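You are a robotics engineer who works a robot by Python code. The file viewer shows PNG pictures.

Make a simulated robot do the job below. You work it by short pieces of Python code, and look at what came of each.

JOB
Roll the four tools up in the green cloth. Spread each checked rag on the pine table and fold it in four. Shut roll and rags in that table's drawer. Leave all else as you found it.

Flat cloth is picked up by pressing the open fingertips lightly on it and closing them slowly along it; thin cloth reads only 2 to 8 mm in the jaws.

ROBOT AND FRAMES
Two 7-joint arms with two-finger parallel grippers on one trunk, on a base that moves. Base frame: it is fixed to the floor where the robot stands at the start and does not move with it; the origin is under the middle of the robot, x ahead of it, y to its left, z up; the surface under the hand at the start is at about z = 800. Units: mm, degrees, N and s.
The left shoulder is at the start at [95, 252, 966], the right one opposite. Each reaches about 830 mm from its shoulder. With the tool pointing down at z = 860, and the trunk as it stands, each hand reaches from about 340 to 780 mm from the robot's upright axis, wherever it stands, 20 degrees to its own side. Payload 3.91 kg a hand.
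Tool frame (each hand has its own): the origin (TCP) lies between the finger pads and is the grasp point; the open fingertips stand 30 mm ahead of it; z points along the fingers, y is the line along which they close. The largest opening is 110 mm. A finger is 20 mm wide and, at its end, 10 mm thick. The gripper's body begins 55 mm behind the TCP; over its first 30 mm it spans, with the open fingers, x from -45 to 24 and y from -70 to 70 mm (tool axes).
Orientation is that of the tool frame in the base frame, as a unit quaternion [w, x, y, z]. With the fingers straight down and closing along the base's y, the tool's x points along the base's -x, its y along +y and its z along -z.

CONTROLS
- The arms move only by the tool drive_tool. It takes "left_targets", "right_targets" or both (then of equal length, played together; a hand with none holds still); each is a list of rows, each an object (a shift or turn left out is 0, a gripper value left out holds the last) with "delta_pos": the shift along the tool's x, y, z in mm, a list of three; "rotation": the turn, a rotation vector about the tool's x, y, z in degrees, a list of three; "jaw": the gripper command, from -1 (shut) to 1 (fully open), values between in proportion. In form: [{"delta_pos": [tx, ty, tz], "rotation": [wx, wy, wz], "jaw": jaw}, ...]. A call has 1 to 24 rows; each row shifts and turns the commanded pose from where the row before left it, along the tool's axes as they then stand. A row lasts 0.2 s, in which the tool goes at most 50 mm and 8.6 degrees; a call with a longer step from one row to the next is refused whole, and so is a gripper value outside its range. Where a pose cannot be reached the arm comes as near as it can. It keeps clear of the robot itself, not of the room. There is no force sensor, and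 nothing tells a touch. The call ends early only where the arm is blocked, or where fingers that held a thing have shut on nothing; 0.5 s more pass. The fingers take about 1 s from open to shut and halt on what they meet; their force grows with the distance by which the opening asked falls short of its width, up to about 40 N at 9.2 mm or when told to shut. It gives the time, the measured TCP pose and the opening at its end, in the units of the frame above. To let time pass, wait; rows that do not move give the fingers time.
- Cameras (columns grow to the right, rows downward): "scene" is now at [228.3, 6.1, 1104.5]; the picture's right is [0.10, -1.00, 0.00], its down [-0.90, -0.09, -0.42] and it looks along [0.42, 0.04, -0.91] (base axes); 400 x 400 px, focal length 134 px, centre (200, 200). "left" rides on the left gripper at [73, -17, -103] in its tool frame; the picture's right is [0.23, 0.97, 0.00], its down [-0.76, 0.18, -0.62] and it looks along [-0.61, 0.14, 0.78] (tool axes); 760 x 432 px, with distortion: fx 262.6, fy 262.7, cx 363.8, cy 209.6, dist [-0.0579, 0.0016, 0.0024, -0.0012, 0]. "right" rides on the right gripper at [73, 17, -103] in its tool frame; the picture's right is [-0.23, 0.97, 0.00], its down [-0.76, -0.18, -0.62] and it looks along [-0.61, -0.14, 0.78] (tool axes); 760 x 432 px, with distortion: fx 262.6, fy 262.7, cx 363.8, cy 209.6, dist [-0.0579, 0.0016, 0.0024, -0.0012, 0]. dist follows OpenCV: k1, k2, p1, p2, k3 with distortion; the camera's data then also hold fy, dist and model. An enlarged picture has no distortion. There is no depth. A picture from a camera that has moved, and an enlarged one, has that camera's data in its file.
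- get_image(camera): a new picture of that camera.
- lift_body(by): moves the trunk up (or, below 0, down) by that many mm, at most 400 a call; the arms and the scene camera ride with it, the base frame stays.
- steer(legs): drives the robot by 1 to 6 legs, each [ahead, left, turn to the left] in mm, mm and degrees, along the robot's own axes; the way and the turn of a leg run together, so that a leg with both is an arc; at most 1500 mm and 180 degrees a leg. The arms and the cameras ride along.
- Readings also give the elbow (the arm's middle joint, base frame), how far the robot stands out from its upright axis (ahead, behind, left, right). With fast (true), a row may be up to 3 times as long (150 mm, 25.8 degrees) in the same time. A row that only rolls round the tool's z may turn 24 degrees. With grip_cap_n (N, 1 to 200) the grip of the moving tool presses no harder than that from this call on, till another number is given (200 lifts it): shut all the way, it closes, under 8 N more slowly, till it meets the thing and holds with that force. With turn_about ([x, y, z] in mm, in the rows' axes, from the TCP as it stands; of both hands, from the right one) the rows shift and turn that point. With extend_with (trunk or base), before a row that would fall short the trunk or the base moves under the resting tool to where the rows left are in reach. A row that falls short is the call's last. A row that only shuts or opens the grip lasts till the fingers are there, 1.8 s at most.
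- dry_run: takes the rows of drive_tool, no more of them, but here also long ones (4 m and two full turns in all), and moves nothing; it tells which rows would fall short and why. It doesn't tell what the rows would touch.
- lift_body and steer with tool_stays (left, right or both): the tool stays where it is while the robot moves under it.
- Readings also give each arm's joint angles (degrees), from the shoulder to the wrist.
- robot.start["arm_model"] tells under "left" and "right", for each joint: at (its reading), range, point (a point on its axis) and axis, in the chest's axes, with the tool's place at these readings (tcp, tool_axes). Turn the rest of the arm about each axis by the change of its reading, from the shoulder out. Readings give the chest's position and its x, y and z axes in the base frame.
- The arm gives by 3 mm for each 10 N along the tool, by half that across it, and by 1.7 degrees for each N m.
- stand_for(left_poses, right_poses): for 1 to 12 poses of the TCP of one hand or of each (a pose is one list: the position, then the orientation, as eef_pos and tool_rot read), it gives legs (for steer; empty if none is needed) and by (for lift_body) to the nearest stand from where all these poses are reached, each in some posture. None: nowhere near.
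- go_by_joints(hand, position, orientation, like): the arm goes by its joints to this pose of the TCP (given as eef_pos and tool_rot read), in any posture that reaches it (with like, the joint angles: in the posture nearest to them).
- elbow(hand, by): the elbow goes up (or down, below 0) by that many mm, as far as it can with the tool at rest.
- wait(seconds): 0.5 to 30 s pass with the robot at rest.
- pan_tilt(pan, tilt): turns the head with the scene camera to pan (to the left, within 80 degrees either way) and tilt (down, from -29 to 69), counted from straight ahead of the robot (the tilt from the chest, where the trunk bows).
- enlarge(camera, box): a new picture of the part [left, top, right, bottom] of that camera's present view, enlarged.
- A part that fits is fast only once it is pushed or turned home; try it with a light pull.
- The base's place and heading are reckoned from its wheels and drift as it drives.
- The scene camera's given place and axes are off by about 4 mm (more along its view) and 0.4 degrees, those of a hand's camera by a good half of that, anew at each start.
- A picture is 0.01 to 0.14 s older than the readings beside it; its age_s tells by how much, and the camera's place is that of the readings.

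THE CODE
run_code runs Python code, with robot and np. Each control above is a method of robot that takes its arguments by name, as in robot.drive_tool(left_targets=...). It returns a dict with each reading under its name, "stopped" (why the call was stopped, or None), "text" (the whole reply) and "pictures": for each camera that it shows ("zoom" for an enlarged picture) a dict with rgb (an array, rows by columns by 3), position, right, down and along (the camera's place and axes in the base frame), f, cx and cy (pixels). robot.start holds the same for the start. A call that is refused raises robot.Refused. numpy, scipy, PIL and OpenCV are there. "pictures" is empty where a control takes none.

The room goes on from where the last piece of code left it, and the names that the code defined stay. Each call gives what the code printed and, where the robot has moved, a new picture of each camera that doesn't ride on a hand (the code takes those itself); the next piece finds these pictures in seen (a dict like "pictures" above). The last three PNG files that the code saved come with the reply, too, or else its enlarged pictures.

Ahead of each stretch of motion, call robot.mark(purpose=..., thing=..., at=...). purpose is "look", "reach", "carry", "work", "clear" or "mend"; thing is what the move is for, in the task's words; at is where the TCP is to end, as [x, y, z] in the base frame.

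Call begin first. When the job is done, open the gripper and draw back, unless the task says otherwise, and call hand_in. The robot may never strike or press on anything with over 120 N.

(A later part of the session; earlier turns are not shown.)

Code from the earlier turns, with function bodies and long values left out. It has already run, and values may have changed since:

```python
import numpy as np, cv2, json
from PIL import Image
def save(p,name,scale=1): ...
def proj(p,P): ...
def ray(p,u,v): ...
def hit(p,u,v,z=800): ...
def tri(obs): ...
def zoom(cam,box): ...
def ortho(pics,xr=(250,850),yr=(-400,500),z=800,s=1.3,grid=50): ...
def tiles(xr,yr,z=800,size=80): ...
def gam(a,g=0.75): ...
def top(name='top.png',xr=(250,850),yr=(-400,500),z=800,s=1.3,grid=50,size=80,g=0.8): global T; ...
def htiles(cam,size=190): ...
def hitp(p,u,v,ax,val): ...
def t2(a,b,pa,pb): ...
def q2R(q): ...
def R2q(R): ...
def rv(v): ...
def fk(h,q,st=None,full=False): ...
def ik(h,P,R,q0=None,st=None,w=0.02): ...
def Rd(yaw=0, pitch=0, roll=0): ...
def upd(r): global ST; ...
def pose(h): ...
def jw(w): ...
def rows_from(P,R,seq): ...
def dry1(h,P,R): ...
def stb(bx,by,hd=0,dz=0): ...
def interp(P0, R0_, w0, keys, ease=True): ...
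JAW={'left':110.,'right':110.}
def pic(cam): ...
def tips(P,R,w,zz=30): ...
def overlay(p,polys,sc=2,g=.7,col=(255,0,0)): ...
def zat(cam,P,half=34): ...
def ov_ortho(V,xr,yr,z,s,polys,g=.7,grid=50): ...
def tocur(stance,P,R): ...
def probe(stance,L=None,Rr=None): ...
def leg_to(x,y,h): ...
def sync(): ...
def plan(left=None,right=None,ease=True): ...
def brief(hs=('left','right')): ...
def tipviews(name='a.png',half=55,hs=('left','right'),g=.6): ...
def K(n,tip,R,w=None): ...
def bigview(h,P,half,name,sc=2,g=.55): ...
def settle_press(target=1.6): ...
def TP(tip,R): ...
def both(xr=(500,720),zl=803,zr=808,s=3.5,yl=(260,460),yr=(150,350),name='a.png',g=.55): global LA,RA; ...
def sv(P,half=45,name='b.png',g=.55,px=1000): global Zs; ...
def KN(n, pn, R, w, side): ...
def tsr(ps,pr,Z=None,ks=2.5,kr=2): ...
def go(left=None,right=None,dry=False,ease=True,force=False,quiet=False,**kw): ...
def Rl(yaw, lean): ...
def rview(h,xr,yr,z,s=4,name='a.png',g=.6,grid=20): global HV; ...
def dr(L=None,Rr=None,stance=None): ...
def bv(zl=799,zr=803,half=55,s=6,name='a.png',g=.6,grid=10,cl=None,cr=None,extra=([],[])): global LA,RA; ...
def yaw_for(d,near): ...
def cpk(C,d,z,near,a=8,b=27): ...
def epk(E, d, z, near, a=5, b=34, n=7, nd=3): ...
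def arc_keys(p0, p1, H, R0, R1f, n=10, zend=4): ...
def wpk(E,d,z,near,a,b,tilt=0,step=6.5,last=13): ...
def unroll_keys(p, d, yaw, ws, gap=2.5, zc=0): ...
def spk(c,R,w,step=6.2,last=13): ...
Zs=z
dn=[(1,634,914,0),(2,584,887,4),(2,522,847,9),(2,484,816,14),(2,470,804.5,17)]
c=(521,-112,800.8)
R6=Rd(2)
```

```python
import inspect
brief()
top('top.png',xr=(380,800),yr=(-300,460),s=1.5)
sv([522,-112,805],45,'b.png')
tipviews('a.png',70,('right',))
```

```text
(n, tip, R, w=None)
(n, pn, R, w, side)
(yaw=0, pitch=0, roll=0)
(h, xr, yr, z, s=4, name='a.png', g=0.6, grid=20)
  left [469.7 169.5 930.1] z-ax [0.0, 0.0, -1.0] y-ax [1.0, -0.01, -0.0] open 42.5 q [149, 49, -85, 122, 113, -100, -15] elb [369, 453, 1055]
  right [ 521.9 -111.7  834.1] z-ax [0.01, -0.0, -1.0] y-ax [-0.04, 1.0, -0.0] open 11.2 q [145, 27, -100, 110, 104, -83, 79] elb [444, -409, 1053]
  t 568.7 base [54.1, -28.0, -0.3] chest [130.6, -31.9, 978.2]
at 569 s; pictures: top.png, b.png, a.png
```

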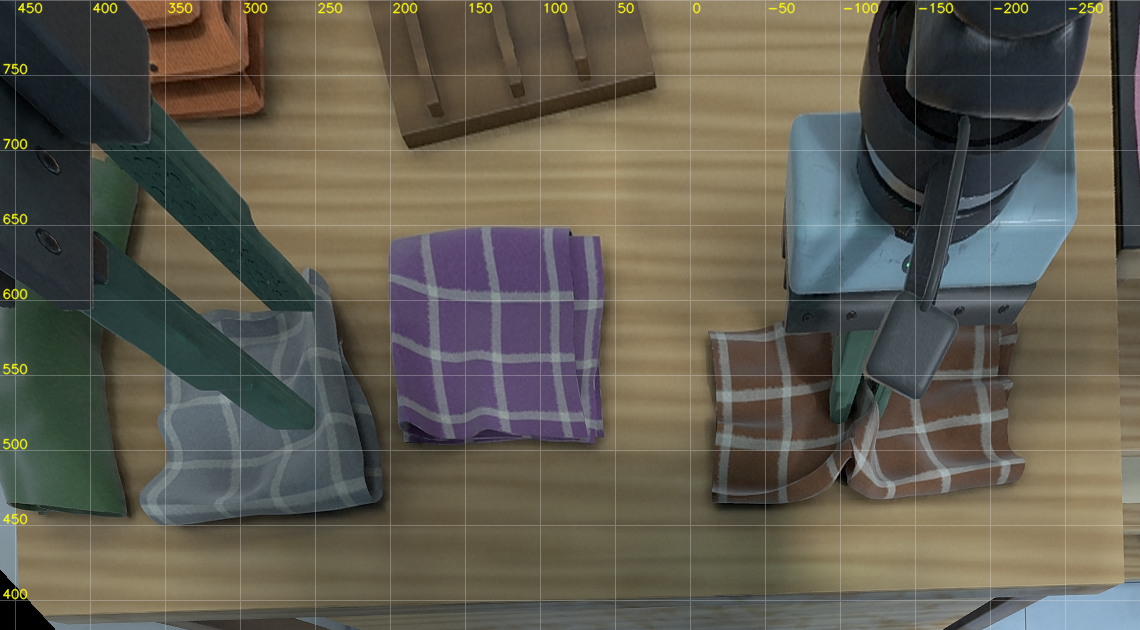

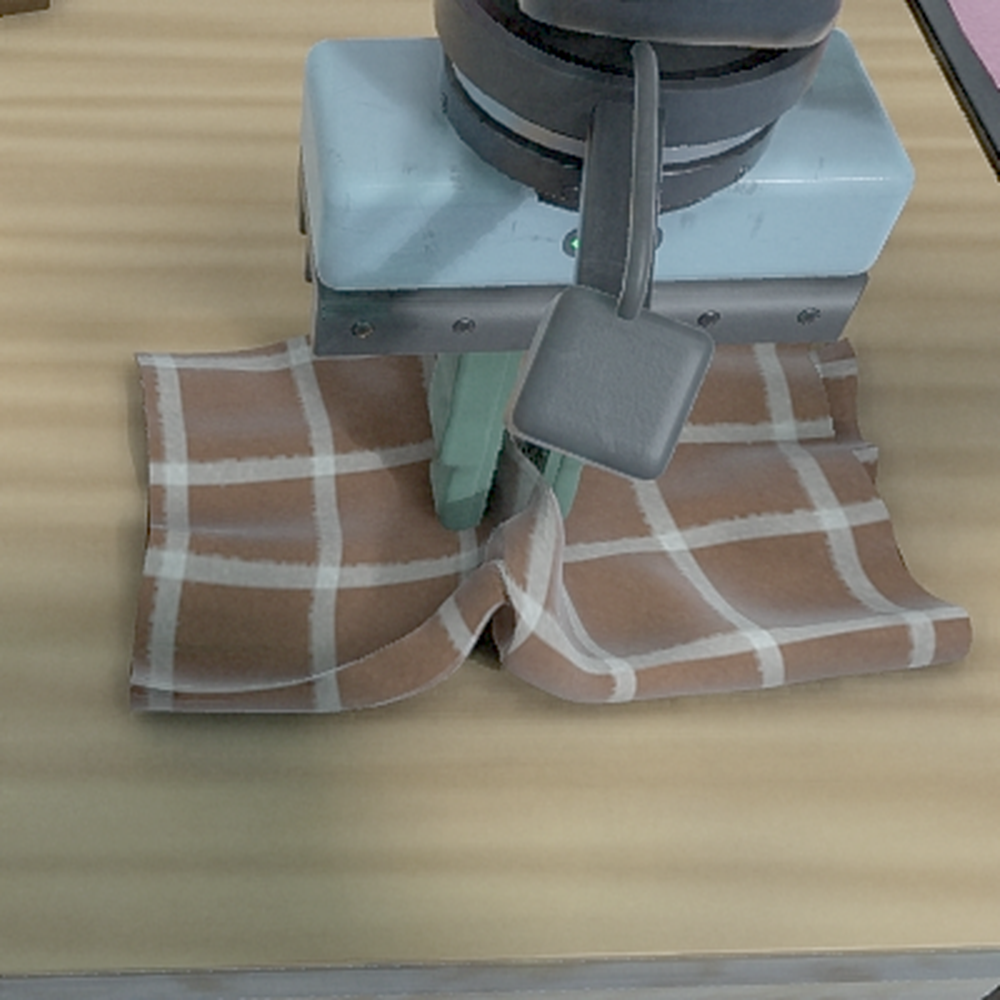

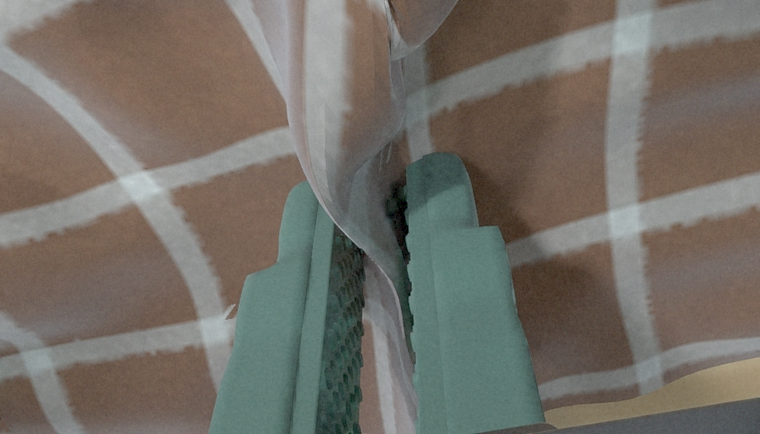

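```python
robot.mark(purpose='work',thing='brown checked rag (second fold)',at=[521,-112,945])
R=Rd(2)
c=np.array([521,-112,802.3])
go(right=[K(1,c+[0,0,1.0],R,0),K(1,c+[0,0,2.0],R,0),K(1,c+[0,0,2.8],R,0),K(1,c+[0,0,3.5],R,0)],ease=False,grip_cap_n=25)
tipviews('a.png',70,('right',))
```

```text
right err [ 0.7 -0.1  0.2] rot err [-0.1 -0.2 -0.2]
  right [ 521.7 -112.1  836. ] z-ax [0.0, -0.0, -1.0] y-ax [-0.03, 1.0, -0.0] open 4.1 q [145, 27, -100, 110, 104, -84, 79] elb [444, -409, 1053]
  t 569.9 base [54.1, -27.9, -0.3] chest [130.9, -31.9, 978.2]
at 570 s; pictures: scene, a.png
```

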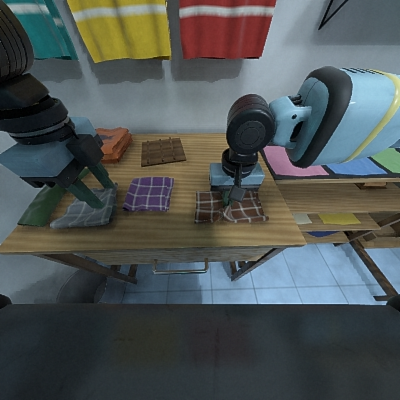

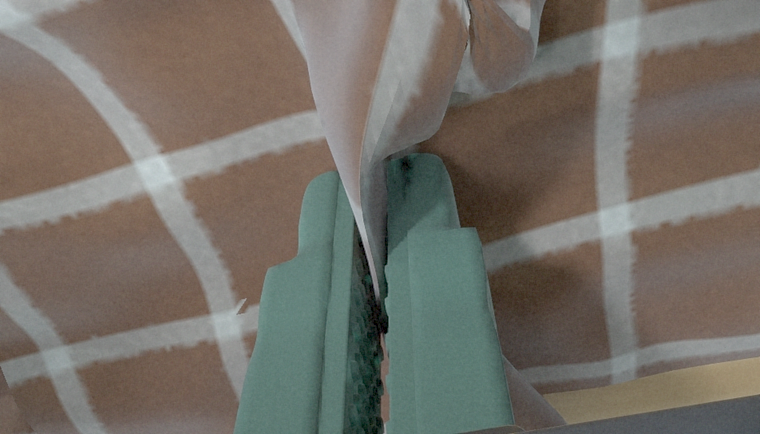

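```python
go(right=[K(7,[521,-112,915],R,0)])
sv([522,-112,860],55,'b.png')
tipviews('a.png',130,('right',))
```

```text
right err [ 0.1  0.  -0.4] rot err [-0.2 -0.2 -0.2]
  right [ 521.1 -112.   944.6] z-ax [0.0, -0.0, -1.0] y-ax [-0.03, 1.0, -0.0] open 4.1 q [154, 26, -92, 103, 115, -94, 76] elb [428, -404, 1102]
  t 571.9 base [54.1, -27.9, -0.3] chest [131.1, -31.8, 978.4]
at 573 s; pictures: scene, b.png, a.png
```

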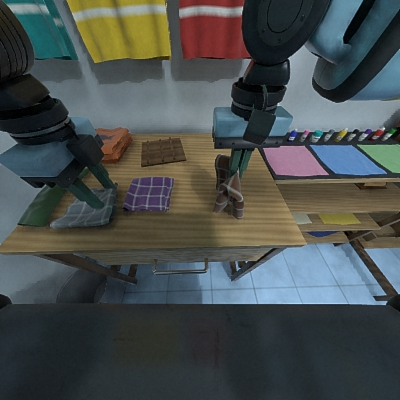

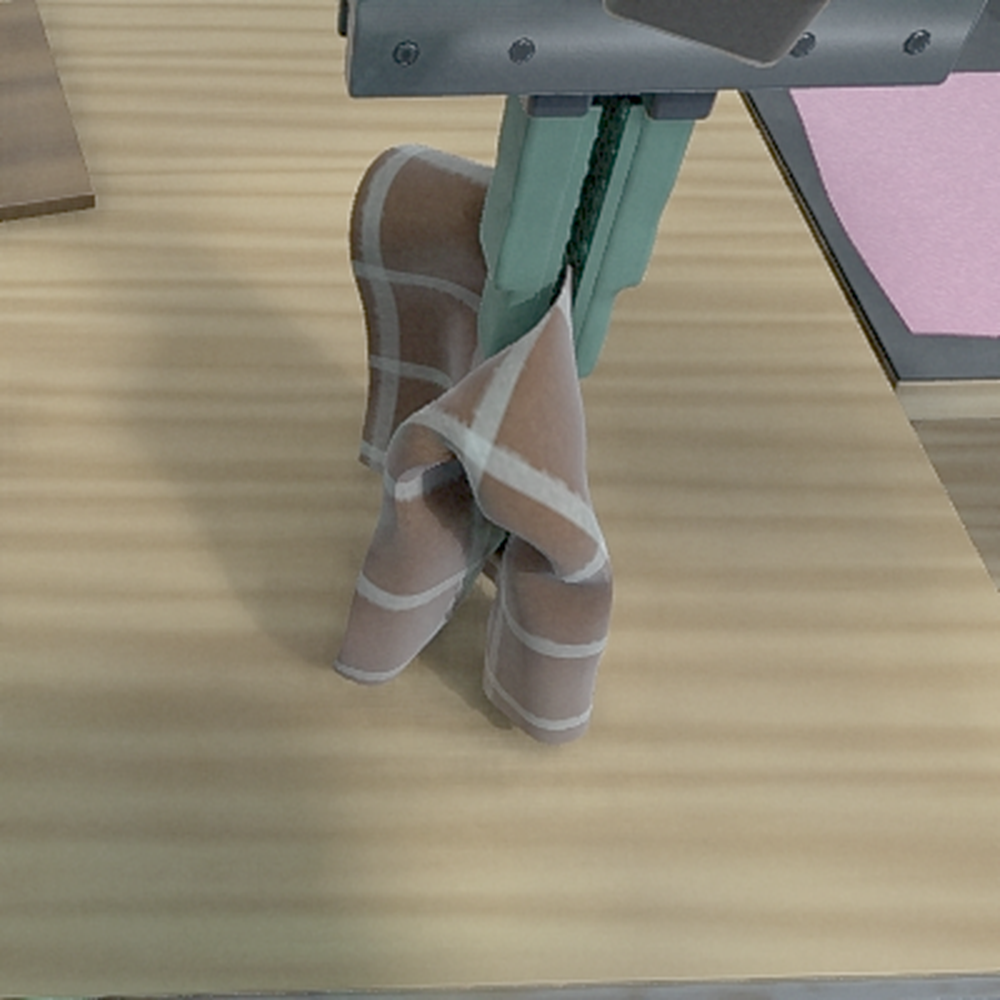

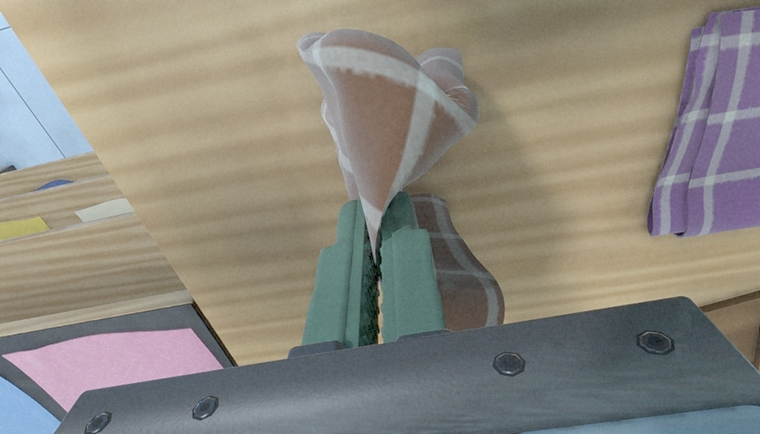

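```python
p=pic('left'); print(proj(p,[521,-112,860]))
Image.fromarray(gam(p['rgb'],.6)).save('a.png')
sv([510,-112,860],28,'b.png')
for nm,uv in dict(l=(365,675),r=(555,735),far=(372,462)).items(): pass
```

```text
[354.2 336.1]
at 574 s; pictures: a.png, b.png
```

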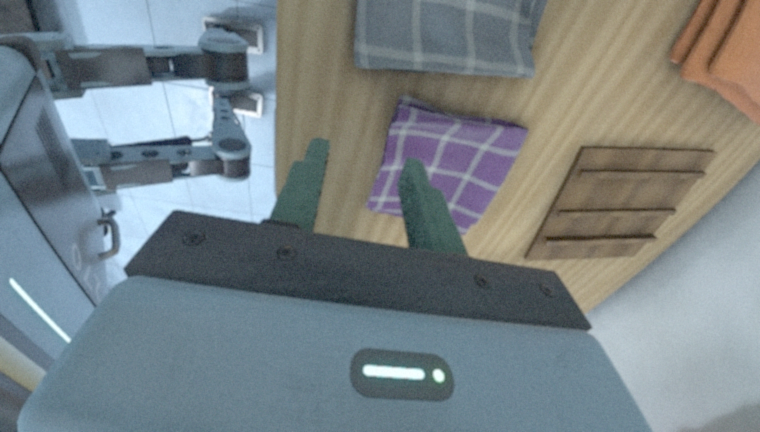

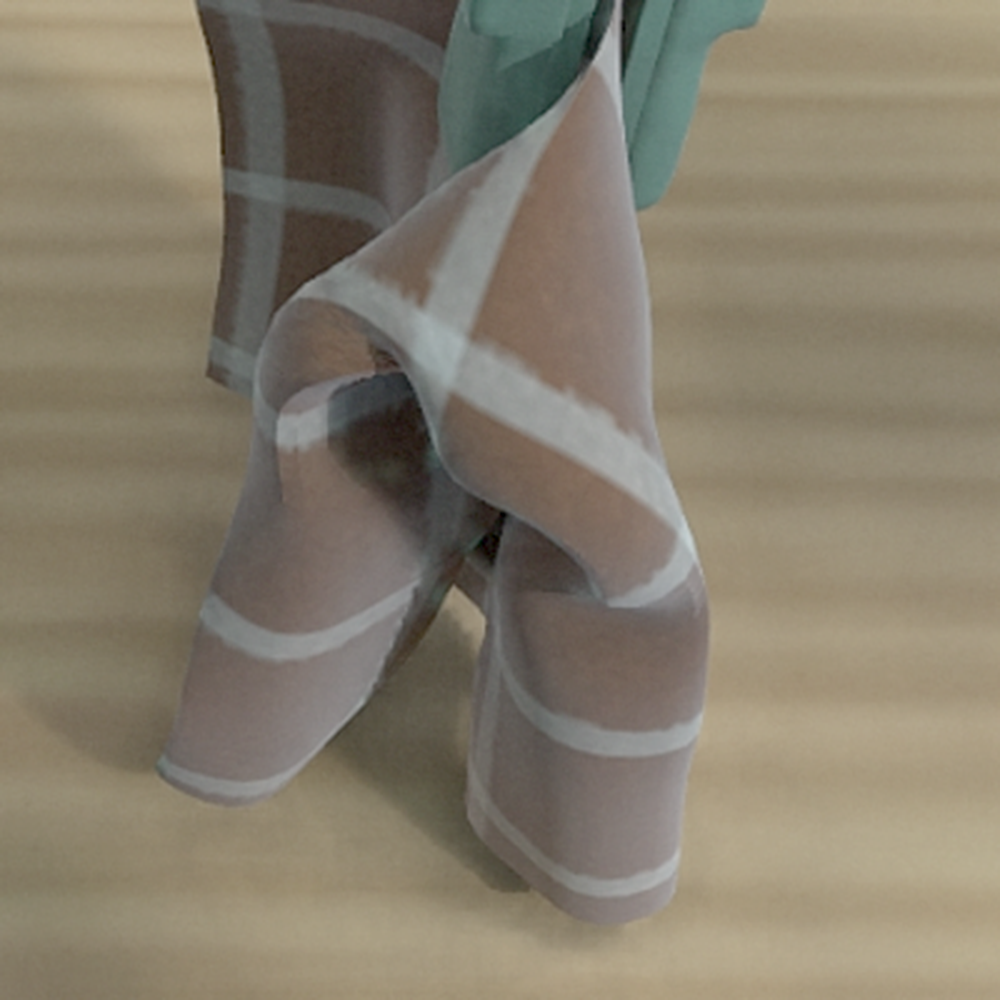

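```python
robot.mark(purpose='work',thing='brown checked rag (lay the second fold down)',at=[521,-15,838])
keys=[K(5,[521,-170,926],Rd(2,0,-4),0),K(3,[521,-140,897],Rd(2,0,-12),0),K(3,[521,-105,868],Rd(2,0,-20),0),K(3,[521,-66,838],Rd(2,0,-27),0),K(4,[521,-28,813],Rd(2,0,-30),0)]
go(right=keys,left=[K(10,[470,270,910],Rd(-90),44)],dry=True)
```

```text
DRY: 18 rows every row is in reach
at 574 s; pictures: scene
```

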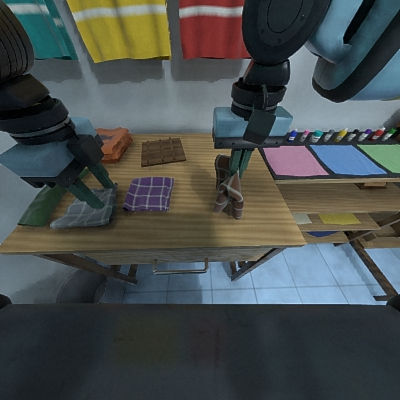

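```python
go(right=keys,left=[K(10,[470,250,910],Rd(-90),44)])
sv([522,-70,810],45,'b.png')
tipviews('a.png',130,('right',))
```

```text
left err [ 0.2 -0.6  0.3] rot err [ 0.1  0.1 -0.4]
  right err [ 0.4 -0.1  0. ] rot err [-0.  -0.1 -0.2]
  left [470.2 249.4 940.3] z-ax [-0.0, 0.0, -1.0] y-ax [1.0, -0.01, -0.0] open 42.5 q [150, 62, -84, 122, 113, -106, -27] elb [316, 499, 1038]
  right [521.4 -13.1 839. ] z-ax [0.0, -0.5, -0.87] y-ax [-0.03, 0.87, -0.5] open 4.1 q [148, -7, -106, 81, 110, -105, 81] elb [456, -213, 1070]
  t 577.9 base [54.1, -27.9, -0.3] chest [130.9, -31.8, 978.3]
at 578 s; pictures: scene, b.png, a.png
```

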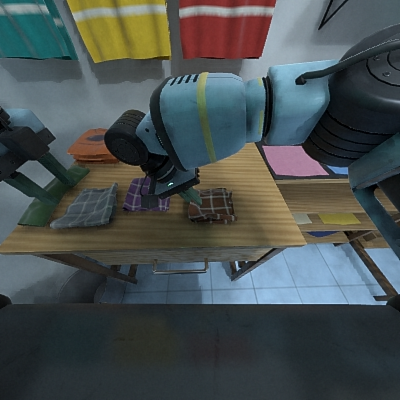

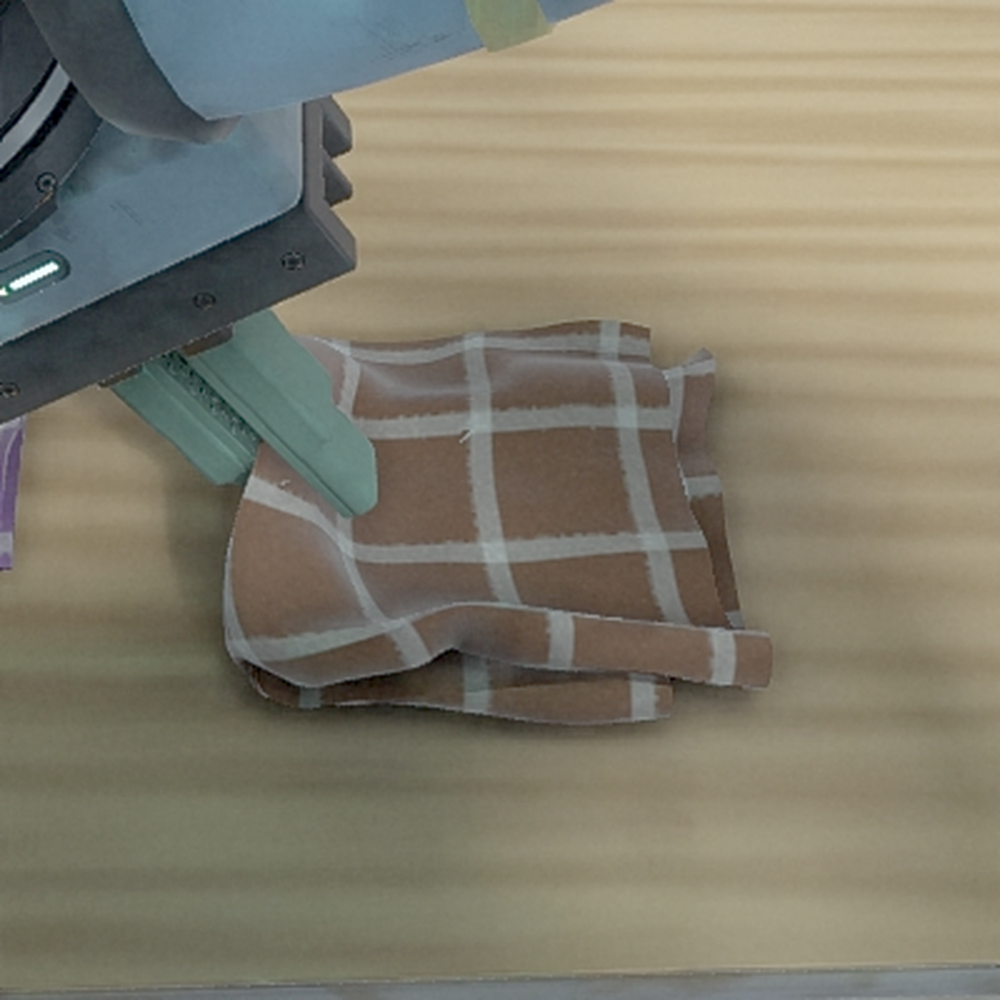

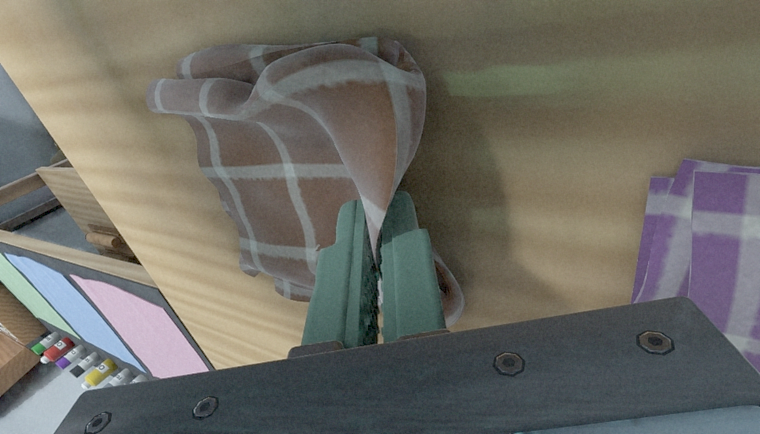

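```python
robot.mark(purpose='clear',thing='brown checked rag',at=[500,-40,940])
R=Rd(2,0,-30); JAW['right']=4.1
pn=np.array([521,-28,813])+R[:,1]*2; s=(0,-1,0)
keys=[KN(1,pn,R,13,s),KN(1,pn+[0,1,0],R,20,s),KN(1,pn+[0,4,0],R,25,s),KN(2,pn+[0,20,4],R,26,s),KN(2,pn+[0,38,22],R,26,s),K(4,[515,-5,880],Rd(2,0,-20),30),K(5,[500,-50,915],Rd(2,0,0),30)]
go(right=keys)
sv([522,-70,810],40,'b.png')
tipviews('a.png',130,('right',))
```

```text
DRY: 16 rows right hand would fall short: row 6 (row 6: the arm would meet the robot's body; short by 13.0 mm and 0.0 degrees; another posture of the arm reaches the last pose; with extend_with the robot looks for a place from which the rows are in reach)
Traceback (most recent call last):
  File "code180", line 5, in <module>
    go(right=keys)
    ~~^^^^^^^^^^^^
  File "code73", line 17, in go
    if 'every row is in reach' not in d and not force: raise RuntimeError('not in reach')
                                                       ^^^^^^^^^^^^^^^^^^^^^^^^^^^^^^^^^^
RuntimeError: not in reach
at 578 s; pictures: scene
```

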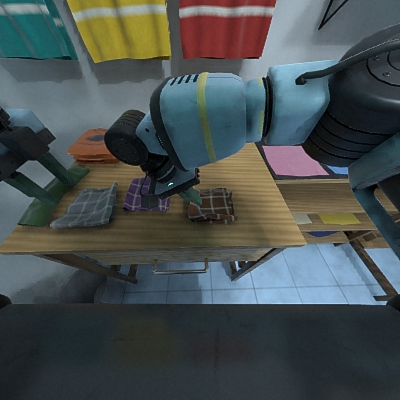

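```python
def relk(r1,r2,r3):
    return [KN(1,pn,R,13,s),KN(1,pn+[0,1,0],R,20,s),KN(1,pn+[0,4,0],Rd(2,0,r1),25,s),KN(2,pn+[0,20,4],Rd(2,0,r2),26,s),KN(2,pn+[0,36,22],Rd(2,0,r3),26,s),K(3,[518,-5,875],Rd(2,0,-8),30),K(5,[500,-60,915],Rd(2,0,0),30)]
for a in [(-29,-24,-17),(-28,-22,-14),(-27,-19,-10)]:
    print(a); go(right=relk(*a),dry=True)
```

```text
(-29, -24, -17)
DRY: 15 rows every row is in reach
(-28, -22, -14)
DRY: 15 rows every row is in reach
(-27, -19, -10)
DRY: 15 rows every row is in reach
at 578 s; pictures: scene
```

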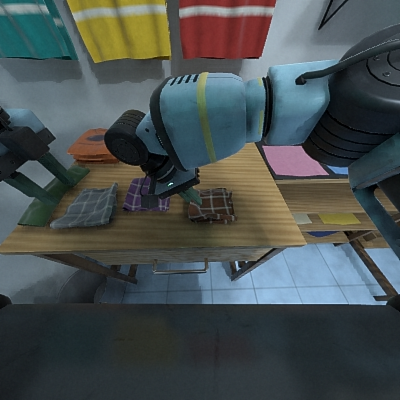

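```python
go(right=relk(-29,-24,-17))
sv([522,-70,810],40,'b.png')
tipviews('a.png',150,('right',))
top('top.png',xr=(380,800),yr=(-300,460),s=1.5)
```

```text
right err [ 0.2 -0.4 -0.7] rot err [0.1 0.  0.2]
  right [500.2 -60.4 944.3] z-ax [-0.0, 0.0, -1.0] y-ax [-0.04, 1.0, 0.0] open 30.9 q [152, 19, -89, 102, 115, -94, 82] elb [442, -362, 1102]
  t 581.5 base [54.1, -27.9, -0.3] chest [130.9, -31.7, 979.3]
at 581 s; pictures: scene, b.png, a.png, top.png
```

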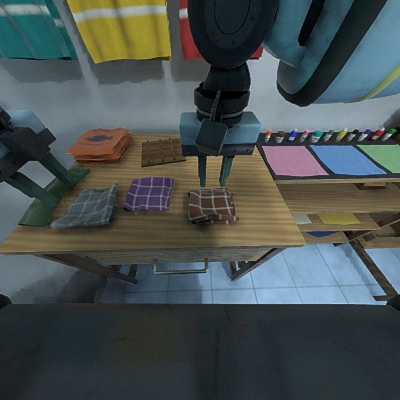

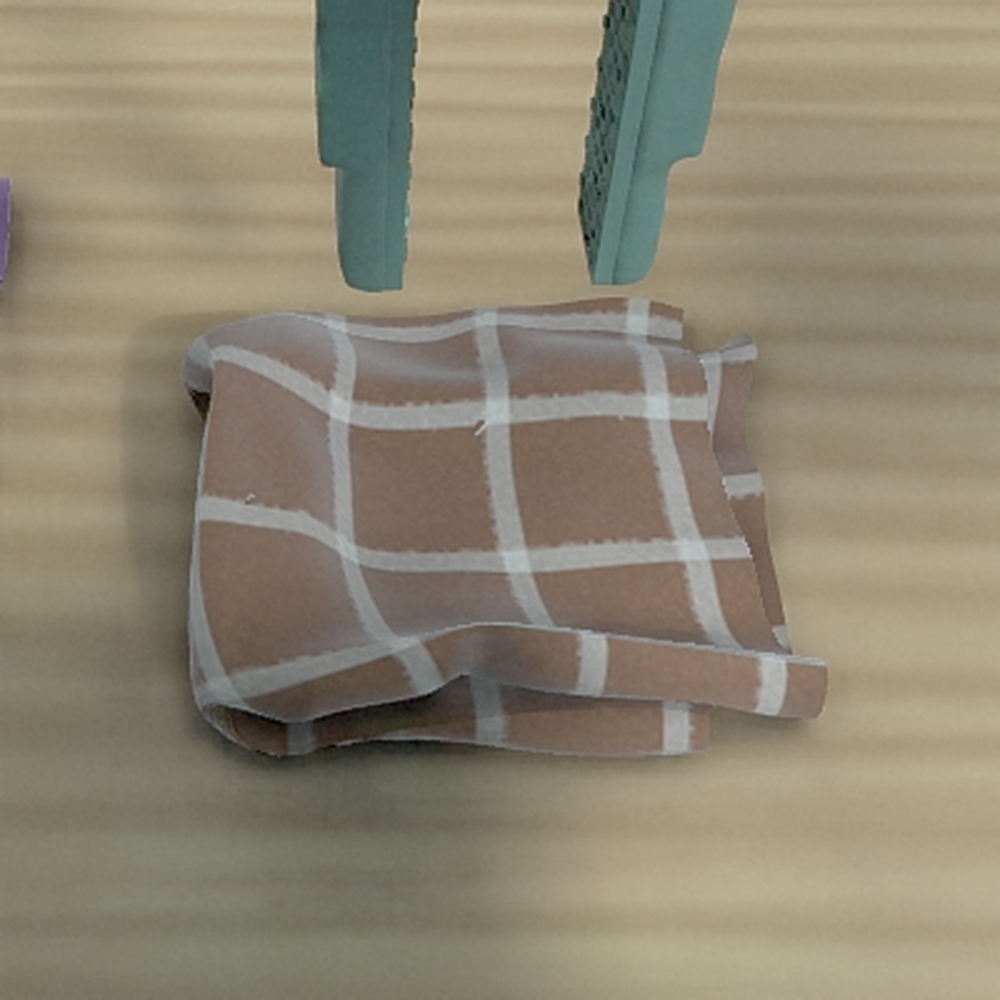

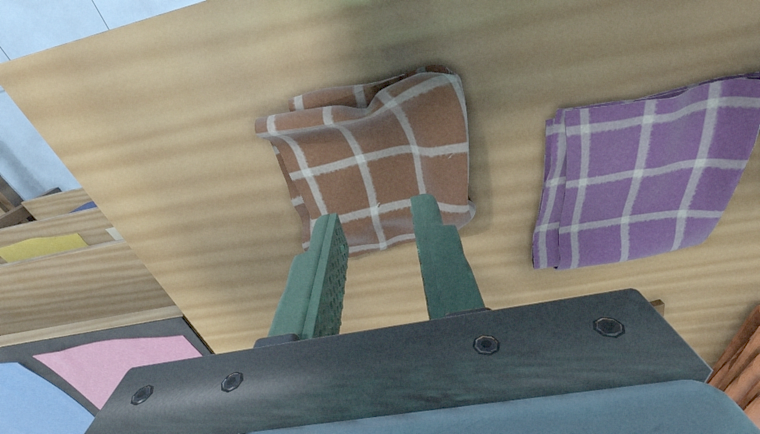

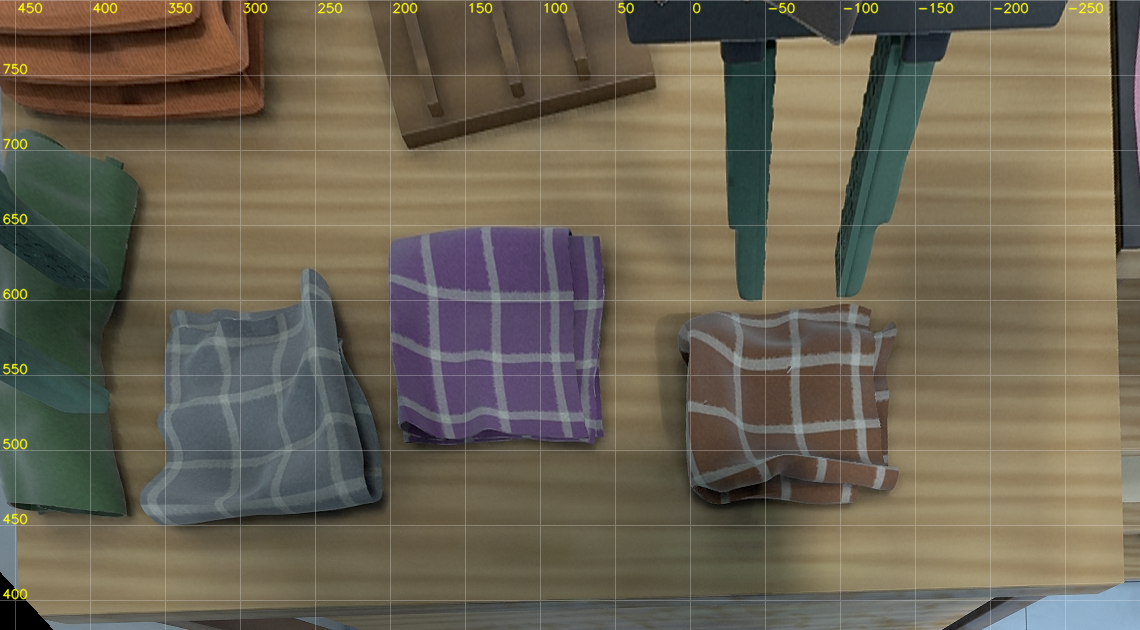

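```python
zr=bigview('right',[520,-65,810],75,'a.png',sc=2,g=.6)
sv([522,-70,810],32,'b.png'); Zb=Zs
sv([370,30,680],45,'c.png'); Zh=Zs
print(zr['rgb'].shape, Zb['rgb'].shape)
```

```text
(434, 760, 3) (400, 400, 3)
at 581 s; pictures: a.png, b.png, c.png
```

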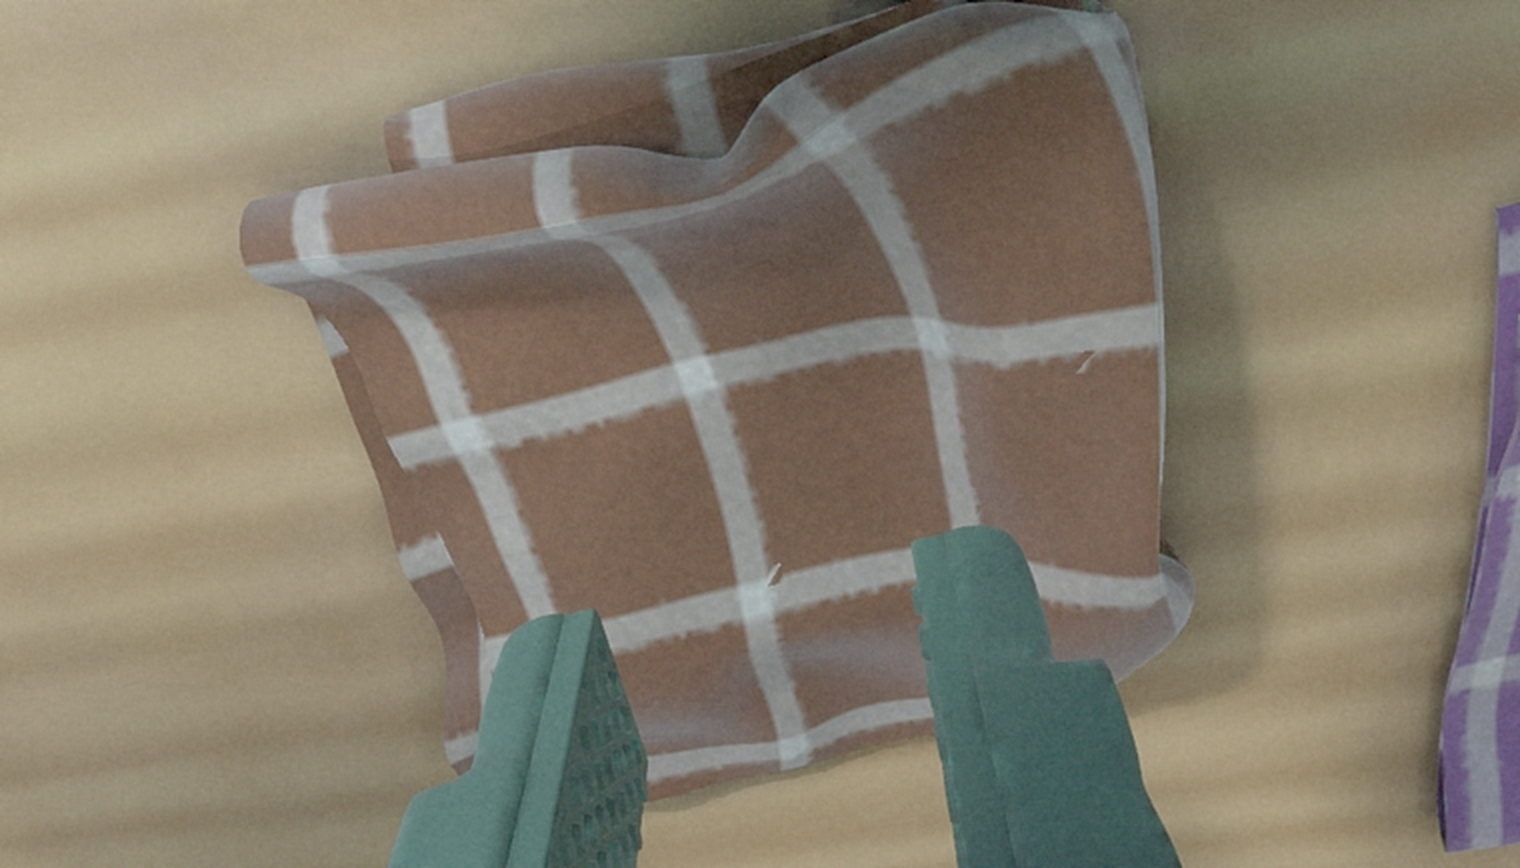

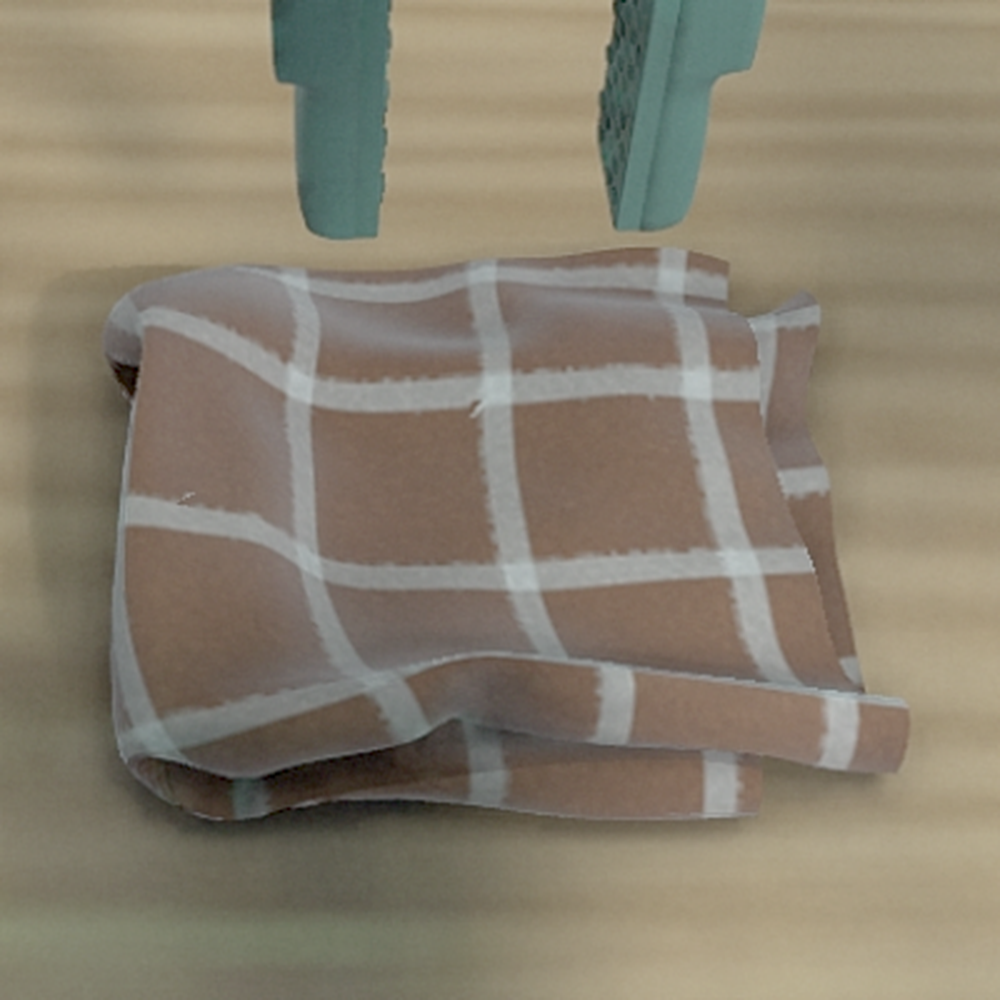

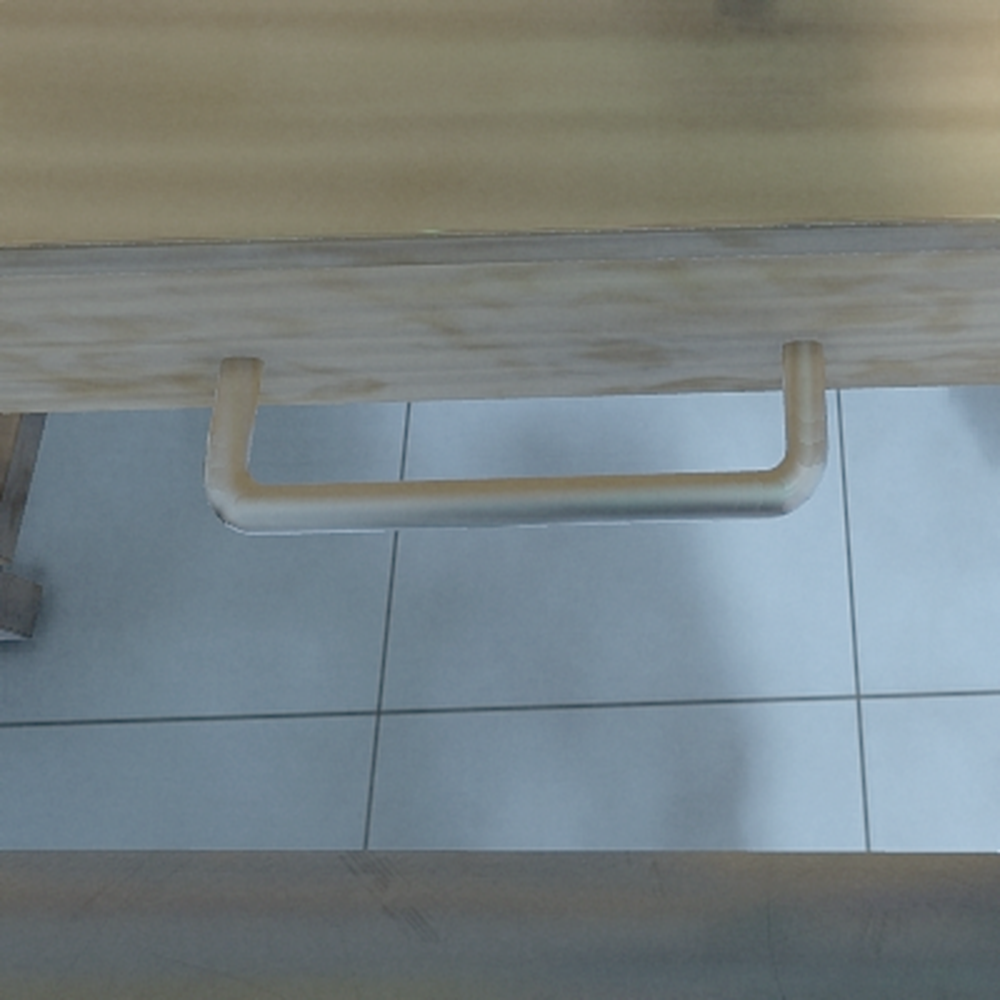

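```python
for nm,a,b in [('mid',(697,375),(520,575)),('left',(932,335),(308,565)),('right',(465,435),(742,565)),('farmid',(757,600),(497,388)),('nearleft',(828,135),(372,682)),('rollR',(318,268),(845,698)),('rollM',(565,228),(617,665)),('corner',(1090,25),(150,742)),('thread',(1088,362),(187,497)),('farhem',(795,750),(483,275)),('botstripe',(428,135),(720,785))]:
    X,e=tri([(zr,a[0]/2,a[1]/2),(Zb,b[0]/2.5,b[1]/2.5)]); print(nm,X,np.round(e,1))
for nm,uv in dict(Lroot=(241,358),Rroot=(803,343),Lbar=(228,508),Rbar=(806,492),edgeL=(0,247),edgeR=(999,218),botL=(100,410),botR=(950,385)).items():
    print(nm,[np.round(hit(Zh,uv[0]/2.5,uv[1]/2.5,z),0).tolist() for z in (800,720,700,680,660,627)])
print(Zh['position'])
```

```text
mid [503.  -71.3 816.6] [1.1 1.1]
left [503.5 -34.2 818.4] [1.1 1.1]
right [ 504.9 -110.2  817.5] [1. 1.]
farmid [540.  -68.9 823.2] [1.1 1.1]
nearleft [469.5 -44.8 835.2] [1.7 1.7]
rollR [ 475.1 -122.4  822.1] [0.7 0.7]
rollM [474.3 -83.3 833.2] [0.7 0.7]
corner [465.7  -8.5 822.4] [1.2 1.2]
thread [506.4 -13.3 834.2] [1. 1.]
farhem [578.3 -69.1 812.1] [1.1 1.1]
botstripe [ 462.2 -101.6  816. ] [1.2 1.2]
Lroot [[376.0, 69.0, 800.0], [397.0, 94.0, 720.0], [402.0, 100.0, 700.0], [407.0, 106.0, 680.0], [412.0, 112.0, 660.0], [420.0, 123.0, 627.0]]
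Rroot [[380.0, -46.0, 800.0], [401.0, -49.0, 720.0], [406.0, -50.0, 700.0], [411.0, -51.0, 680.0], [417.0, -52.0, 660.0], [425.0, -53.0, 627.0]]
Lbar [[349.0, 65.0, 800.0], [363.0, 90.0, 720.0], [366.0, 96.0, 700.0], [370.0, 102.0, 680.0], [373.0, 108.0, 660.0], [378.0, 118.0, 627.0]]
Rbar [[352.0, -46.0, 800.0], [367.0, -49.0, 720.0], [370.0, -50.0, 700.0], [374.0, -51.0, 680.0], [377.0, -52.0, 660.0], [383.0, -53.0, 627.0]]
edgeL [[399.0, 124.0, 800.0], [424.0, 163.0, 720.0], [431.0, 173.0, 700.0], [437.0, 183.0, 680.0], [444.0, 192.0, 660.0], [454.0, 208.0, 627.0]]
edgeR [[405.0, -89.0, 800.0], [433.0, -103.0, 720.0], [440.0, -106.0, 700.0], [446.0, -110.0, 680.0], [453.0, -113.0, 660.0], [465.0, -119.0, 627.0]]
botL [[367.0, 95.0, 800.0], [384.0, 126.0, 720.0], [389.0, 134.0, 700.0], [393.0, 142.0, 680.0], [398.0, 150.0, 660.0], [405.0, 163.0, 627.0]]
botR [[372.0, -75.0, 800.0], [391.0, -86.0, 720.0], [396.0, -89.0, 700.0], [400.0, -91.0, 680.0], [405.0, -94.0, 660.0], [413.0, -98.0, 627.0]]
[ 294.9  -31.6 1121.2]
at 581 s; pictures: none, as the robot has not moved
```

```python
def rch(h,seq,stance):
    t=dr(**{'L' if h=='left' else 'Rr':seq},stance=stance)
    return 'OK' if 'every row is in reach' in t else t
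for st in [(-110,40,1.7),(-150,40,1.7),(-130,100,1.7)]:
    print('stance',st)
    for nm,h,seq in [('roll','left',[((540,409,900),Rd(1)),((540,409,798),Rd(1))]),
                     ('grey','left',[((460,275,900),Rd(-90)),((460,275,800),Rd(-90))]),
                     ('purpleL','left',[((620,125,900),Rd(-90)),((620,125,800),Rd(-90))]),
                     ('purpleR','right',[((620,125,900),Rd(90)),((620,125,800),Rd(90))]),
                     ('brown','right',[((521,-20,900),Rd(0)),((521,-20,800),Rd(0))]),
                     ('drL','left',[((300,150,880),Rd(0)),((300,150,650),Rd(0))]),
                     ('drL2','left',[((230,150,880),Rd(0)),((230,150,650),Rd(0))]),
                     ('drR','right',[((300,-80,880),Rd(0)),((300,-80,650),Rd(0))]),
                     ('drR2','right',[((230,-80,880),Rd(0)),((230,-80,650),Rd(0))]),
                     ]:
        print('  ',nm,rch(h,seq,st)[:330])
```

```text
stance (-110, 40, 1.7)
   roll OK
   grey OK
   purpleL left hand would fall short: row 1, 2 (row 1: the arm is stretched; short by 47.0 mm and 0.0 degrees; no clear posture reaches the last pose from here; it does with the base 100.0 mm ahead and 0.0 to the left; it does with the tool turned by [-1.0, -30.0, 0.0] degrees about the base axes; with extend_with the robot looks for a pl
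   purpleR right hand would fall short: row 1, 2 (row 1: the arm would meet the robot's body; short by 110.0 mm and 32.0 degrees; no clear posture reaches the last pose from here; it does with the base 200.0 mm ahead and 0.0 to the left; with extend_with the robot looks for a place from which the rows are in reach)
   brown OK
   drL OK
   drL2 OK
   drR OK
   drR2 right hand would fall short: row 2 (row 2: the arm would meet the robot's body; short by 231.0 mm and 0.0 degrees; another posture of the arm reaches the last pose; with extend_with the robot looks for a place from which the rows are in reach)
stance (-150, 40, 1.7)
   roll OK
   grey OK
   purpleL left hand would fall short: row 1, 2 (row 1: the arm is stretched; short by 86.0 mm and 0.0 degrees; no clear posture reaches the last pose from here; it does with the base 200.0 mm ahead and 0.0 to the left; with extend_with the robot looks for a place from which the rows are in reach)
   purpleR right hand would fall short: row 1, 2 (row 1: the arm would meet the robot's body; short by 144.0 mm and 36.0 degrees; no clear posture reaches the last pose from here; it does with the base 200.0 mm ahead and 0.0 to the left; with extend_with the robot looks for a place from which the rows are in reach)
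   brown OK
   drL OK
   drL2 OK
   drR OK
   drR2 OK
stance (-130, 100, 1.7)
   roll OK
   grey OK
   purpleL left hand would fall short: row 1, 2 (row 1: the arm would meet the robot's body; short by 87.0 mm and 0.0 degrees; no clear posture reaches the last pose from here; it does with the base 200.0 mm ahead and 0.0 to the left; with extend_with the robot looks for a place from which the rows are in reach)
   purpleR right hand would fall short: row 1, 2 (row 1: the arm would meet the robot's body; short by 94.0 mm and 26.0 degrees; no clear posture reaches the last pose from here; it does with the base 200.0 mm ahead and 0.0 to the left; with extend_with the robot looks for a place from which the rows are in reach)
   brown OK
   drL left hand would fall short: row 1, 2 (row 1: the arm would meet the other arm; short by 19.0 mm and 7.0 degrees; another posture of the arm reaches the last pose; with extend_with the robot looks for a place from which the rows are in reach)
   drL2 left hand would fall short: row 1, 2 (row 1: the arm would meet the other arm; short by 4.0 mm and 1.0 degrees; another posture of the arm reaches the last pose; with extend_with the robot looks for a place from which the rows are in reach)
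   drR OK
   drR2 OK
at 581 s; pictures: scene
```

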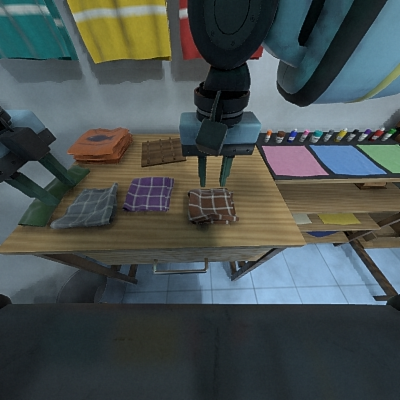

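```python
import re
def short(t):
    if t=='OK': return t
    m=re.search(r'row ([\d, ]+) \(row \d+: ([^;]*); short by ([\d.]+) mm and ([\d.]+)',t)
    return (m.group(1),m.group(2),m.group(3),m.group(4)) if m else t[:150]
st=(-150,30,1.7)
for th in (40,50,60,75,90):
    for ph in (0,20,40,55):
        R=Rd(90,th,ph)
        seq=[((330,-100,860),Rd(60,th/2,ph/2)),((330,-10,720),R)]+[((x,-10,692),R) for x in (378,300,250,200,160,130,100)]
        print(th,ph,short(rch('right',seq,st)))
```

```text
40 0 ('7, 8, 9', 'joint 4 at its end (1 is at the shoulder)', '21.0', '0.0')
40 20 ('5, 6, 7, 8, 9', 'joint 4 at its end (1 is at the shoulder)', '16.0', '0.0')
40 40 ('5, 6, 7, 8, 9', 'joint 4 at its end (1 is at the shoulder)', '8.0', '0.0')
40 55 ('6, 7, 8, 9', 'joint 4 at its end (1 is at the shoulder)', '13.0', '0.0')
50 0 ('7, 8, 9', "the arm would meet the robot's body", '17.0', '0.0')
50 20 ('5, 6, 7, 8, 9', 'joint 4 at its end (1 is at the shoulder)', '22.0', '0.0')
50 40 ('5, 6, 7, 8, 9', 'joint 4 at its end (1 is at the shoulder)', '12.0', '0.0')
50 55 ('6, 7, 8, 9', 'joint 4 at its end (1 is at the shoulder)', '11.0', '0.0')
60 0 ('6, 7, 8, 9', "the arm would meet the robot's body", '31.0', '0.0')
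60 20 ('5, 6, 7, 8, 9', 'joint 4 at its end (1 is at the shoulder)', '11.0', '0.0')
60 40 ('2, 6, 7, 8, 9', 'joint 4 at its end (1 is at the shoulder)', '110.0', '36.0')
60 55 ('7, 8, 9', 'joint 4 at its end (1 is at the shoulder)', '41.0', '0.0')
75 0 ('4, 5, 6, 7, 8, 9', "the arm would meet the robot's body", '11.0', '0.0')
75 20 ('2, 3, 8, 9', 'joint 4 at its end (1 is at the shoulder)', '158.0', '49.0')
75 40 ('2, 3, 7, 8, 9', 'joint 4 at its end (1 is at the shoulder)', '165.0', '58.0')
75 55 ('2, 8, 9', 'joint 4 at its end (1 is at the shoulder)', '161.0', '62.0')
90 0 ('2, 3, 4, 5, 6, 7, 8, 9', 'joint 4 at its end (1 is at the shoulder)', '175.0', '51.0')
90 20 ('1, 2, 3, 4, 5, 6, 7, 8, 9', 'joint 4 at its end (1 is at the shoulder)', '9.0', '5.0')
90 40 ('1, 2, 3, 4, 5, 6, 7, 8, 9', 'joint 4 at its end (1 is at the shoulder)', '16.0', '9.0')
90 55 ('1, 2, 3, 4, 5, 6, 7, 8, 9', 'joint 4 at its end (1 is at the shoulder)', '20.0', '11.0')
at 581 s; pictures: scene
```

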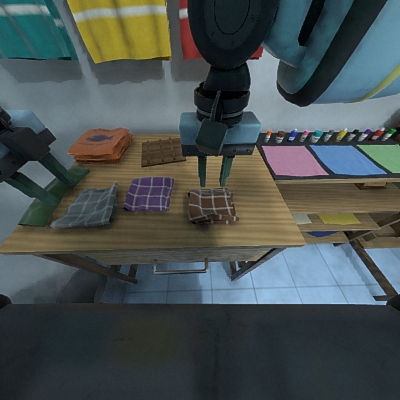

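```python
for dz in (80,150,220):
    print('dz',dz)
    for th,ph in ((40,0),(50,0),(50,20),(60,20),(45,35)):
        R=Rd(90,th,ph)
        seq=[((330,-100,860-dz),Rd(60,th/2,ph/2)),((330,-10,720-dz),R)]+[((x,-10,692-dz),R) for x in (378,300,250,200,160,130,100)]
        print('  ',th,ph,short(rch('right',seq,st)))
    for nm,h,seq in [('roll','left',[((540,409,900-dz),Rd(1)),((540,409,798-dz),Rd(1))]),
                     ('grey','left',[((460,275,900-dz),Rd(-90)),((460,275,800-dz),Rd(-90))]),
                     ('brown','right',[((521,-20,900-dz),Rd(0)),((521,-20,800-dz),Rd(0))]),
                     ('drL','left',[((330,150,880-dz),Rd(0)),((330,150,650-dz),Rd(0))]),
                     ('drL2','left',[((230,150,880-dz),Rd(-90)),((230,150,650-dz),Rd(-90))])]:
        print('  ',nm,short(rch(h,seq,st)))
def P7(tip,R,stance):
    p,r=tocur(stance,np.array(tip,float)-30*R[:,2],R); return [float(x) for x in p]+[float(x) for x in R2q(r)]
for th in (40,50):
    r=robot.stand_for(right_poses=[P7((x,-10,692),Rd(90,th,0),st) for x in (378,250,115)])
    print({k:v for k,v in r.items() if k in('legs','by','text')})
```

```text
dz 80
   40 0 ('9', "the arm would meet the robot's body", '10.0', '0.0')
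   50 0 ('7, 8, 9', "the arm would meet the robot's body", '4.0', '0.0')
   50 20 OK
   60 20 OK
   45 35 ('8, 9', 'joint 4 at its end (1 is at the shoulder)', '21.0', '0.0')
   roll OK
   grey OK
   brown OK
   drL OK
   drL2 OK
dz 150
   40 0 OK
   50 0 OK
   50 20 OK
   60 20 OK
   45 35 OK
   roll OK
   grey OK
   brown OK
   drL OK
   drL2 OK
dz 220
   40 0 OK
   50 0 OK
   50 20 ('9', "the arm would meet the robot's body", '4.0', '0.0')
   60 20 ('8, 9', "the arm would meet the robot's body", '5.0', '0.0')
   45 35 OK
   roll OK
   grey OK
   brown OK
   drL OK
   drL2 OK
{'text': 'legs: []\nby: 100.0', 'legs': [], 'by': 100.0}
{'text': 'legs: [[-75.0, 0.0, 0.0]]\nby: 0.0', 'legs': [[-75.0, 0.0, 0.0]], 'by': 0.0}
at 581 s; pictures: scene
```

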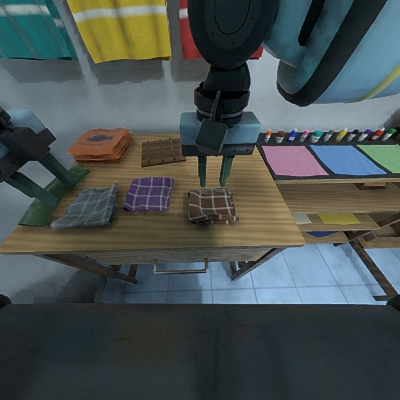

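```python
robot.mark(purpose='reach',thing='folded purple rag',at=[622,135,830])
go(left=[K(5,[560,170,885],Rd(-90),46),K(5,[622,135,842],Rd(-90),48)])
rview('left',(540,700),(40,220),808,s=5,name='a.png',grid=10)
sv([590,130,805],40,'b.png')
zl=bigview('left',[615,135,810],75,'c.png',sc=2)
```

```text
left err [ 0.1 -0.6 -0.2] rot err [-0.2  0.2 -0.3]
  left [622.1 134.4 871.8] z-ax [-0.0, -0.0, -1.0] y-ax [1.0, -0.01, -0.0] open 48.3 q [140, 33, -91, 91, 101, -95, -32] elb [435, 378, 1028]
  t 584.0 base [54.1, -27.9, -0.3] chest [130.9, -31.8, 978.3]
at 584 s; pictures: scene, a.png, b.png, c.png
```

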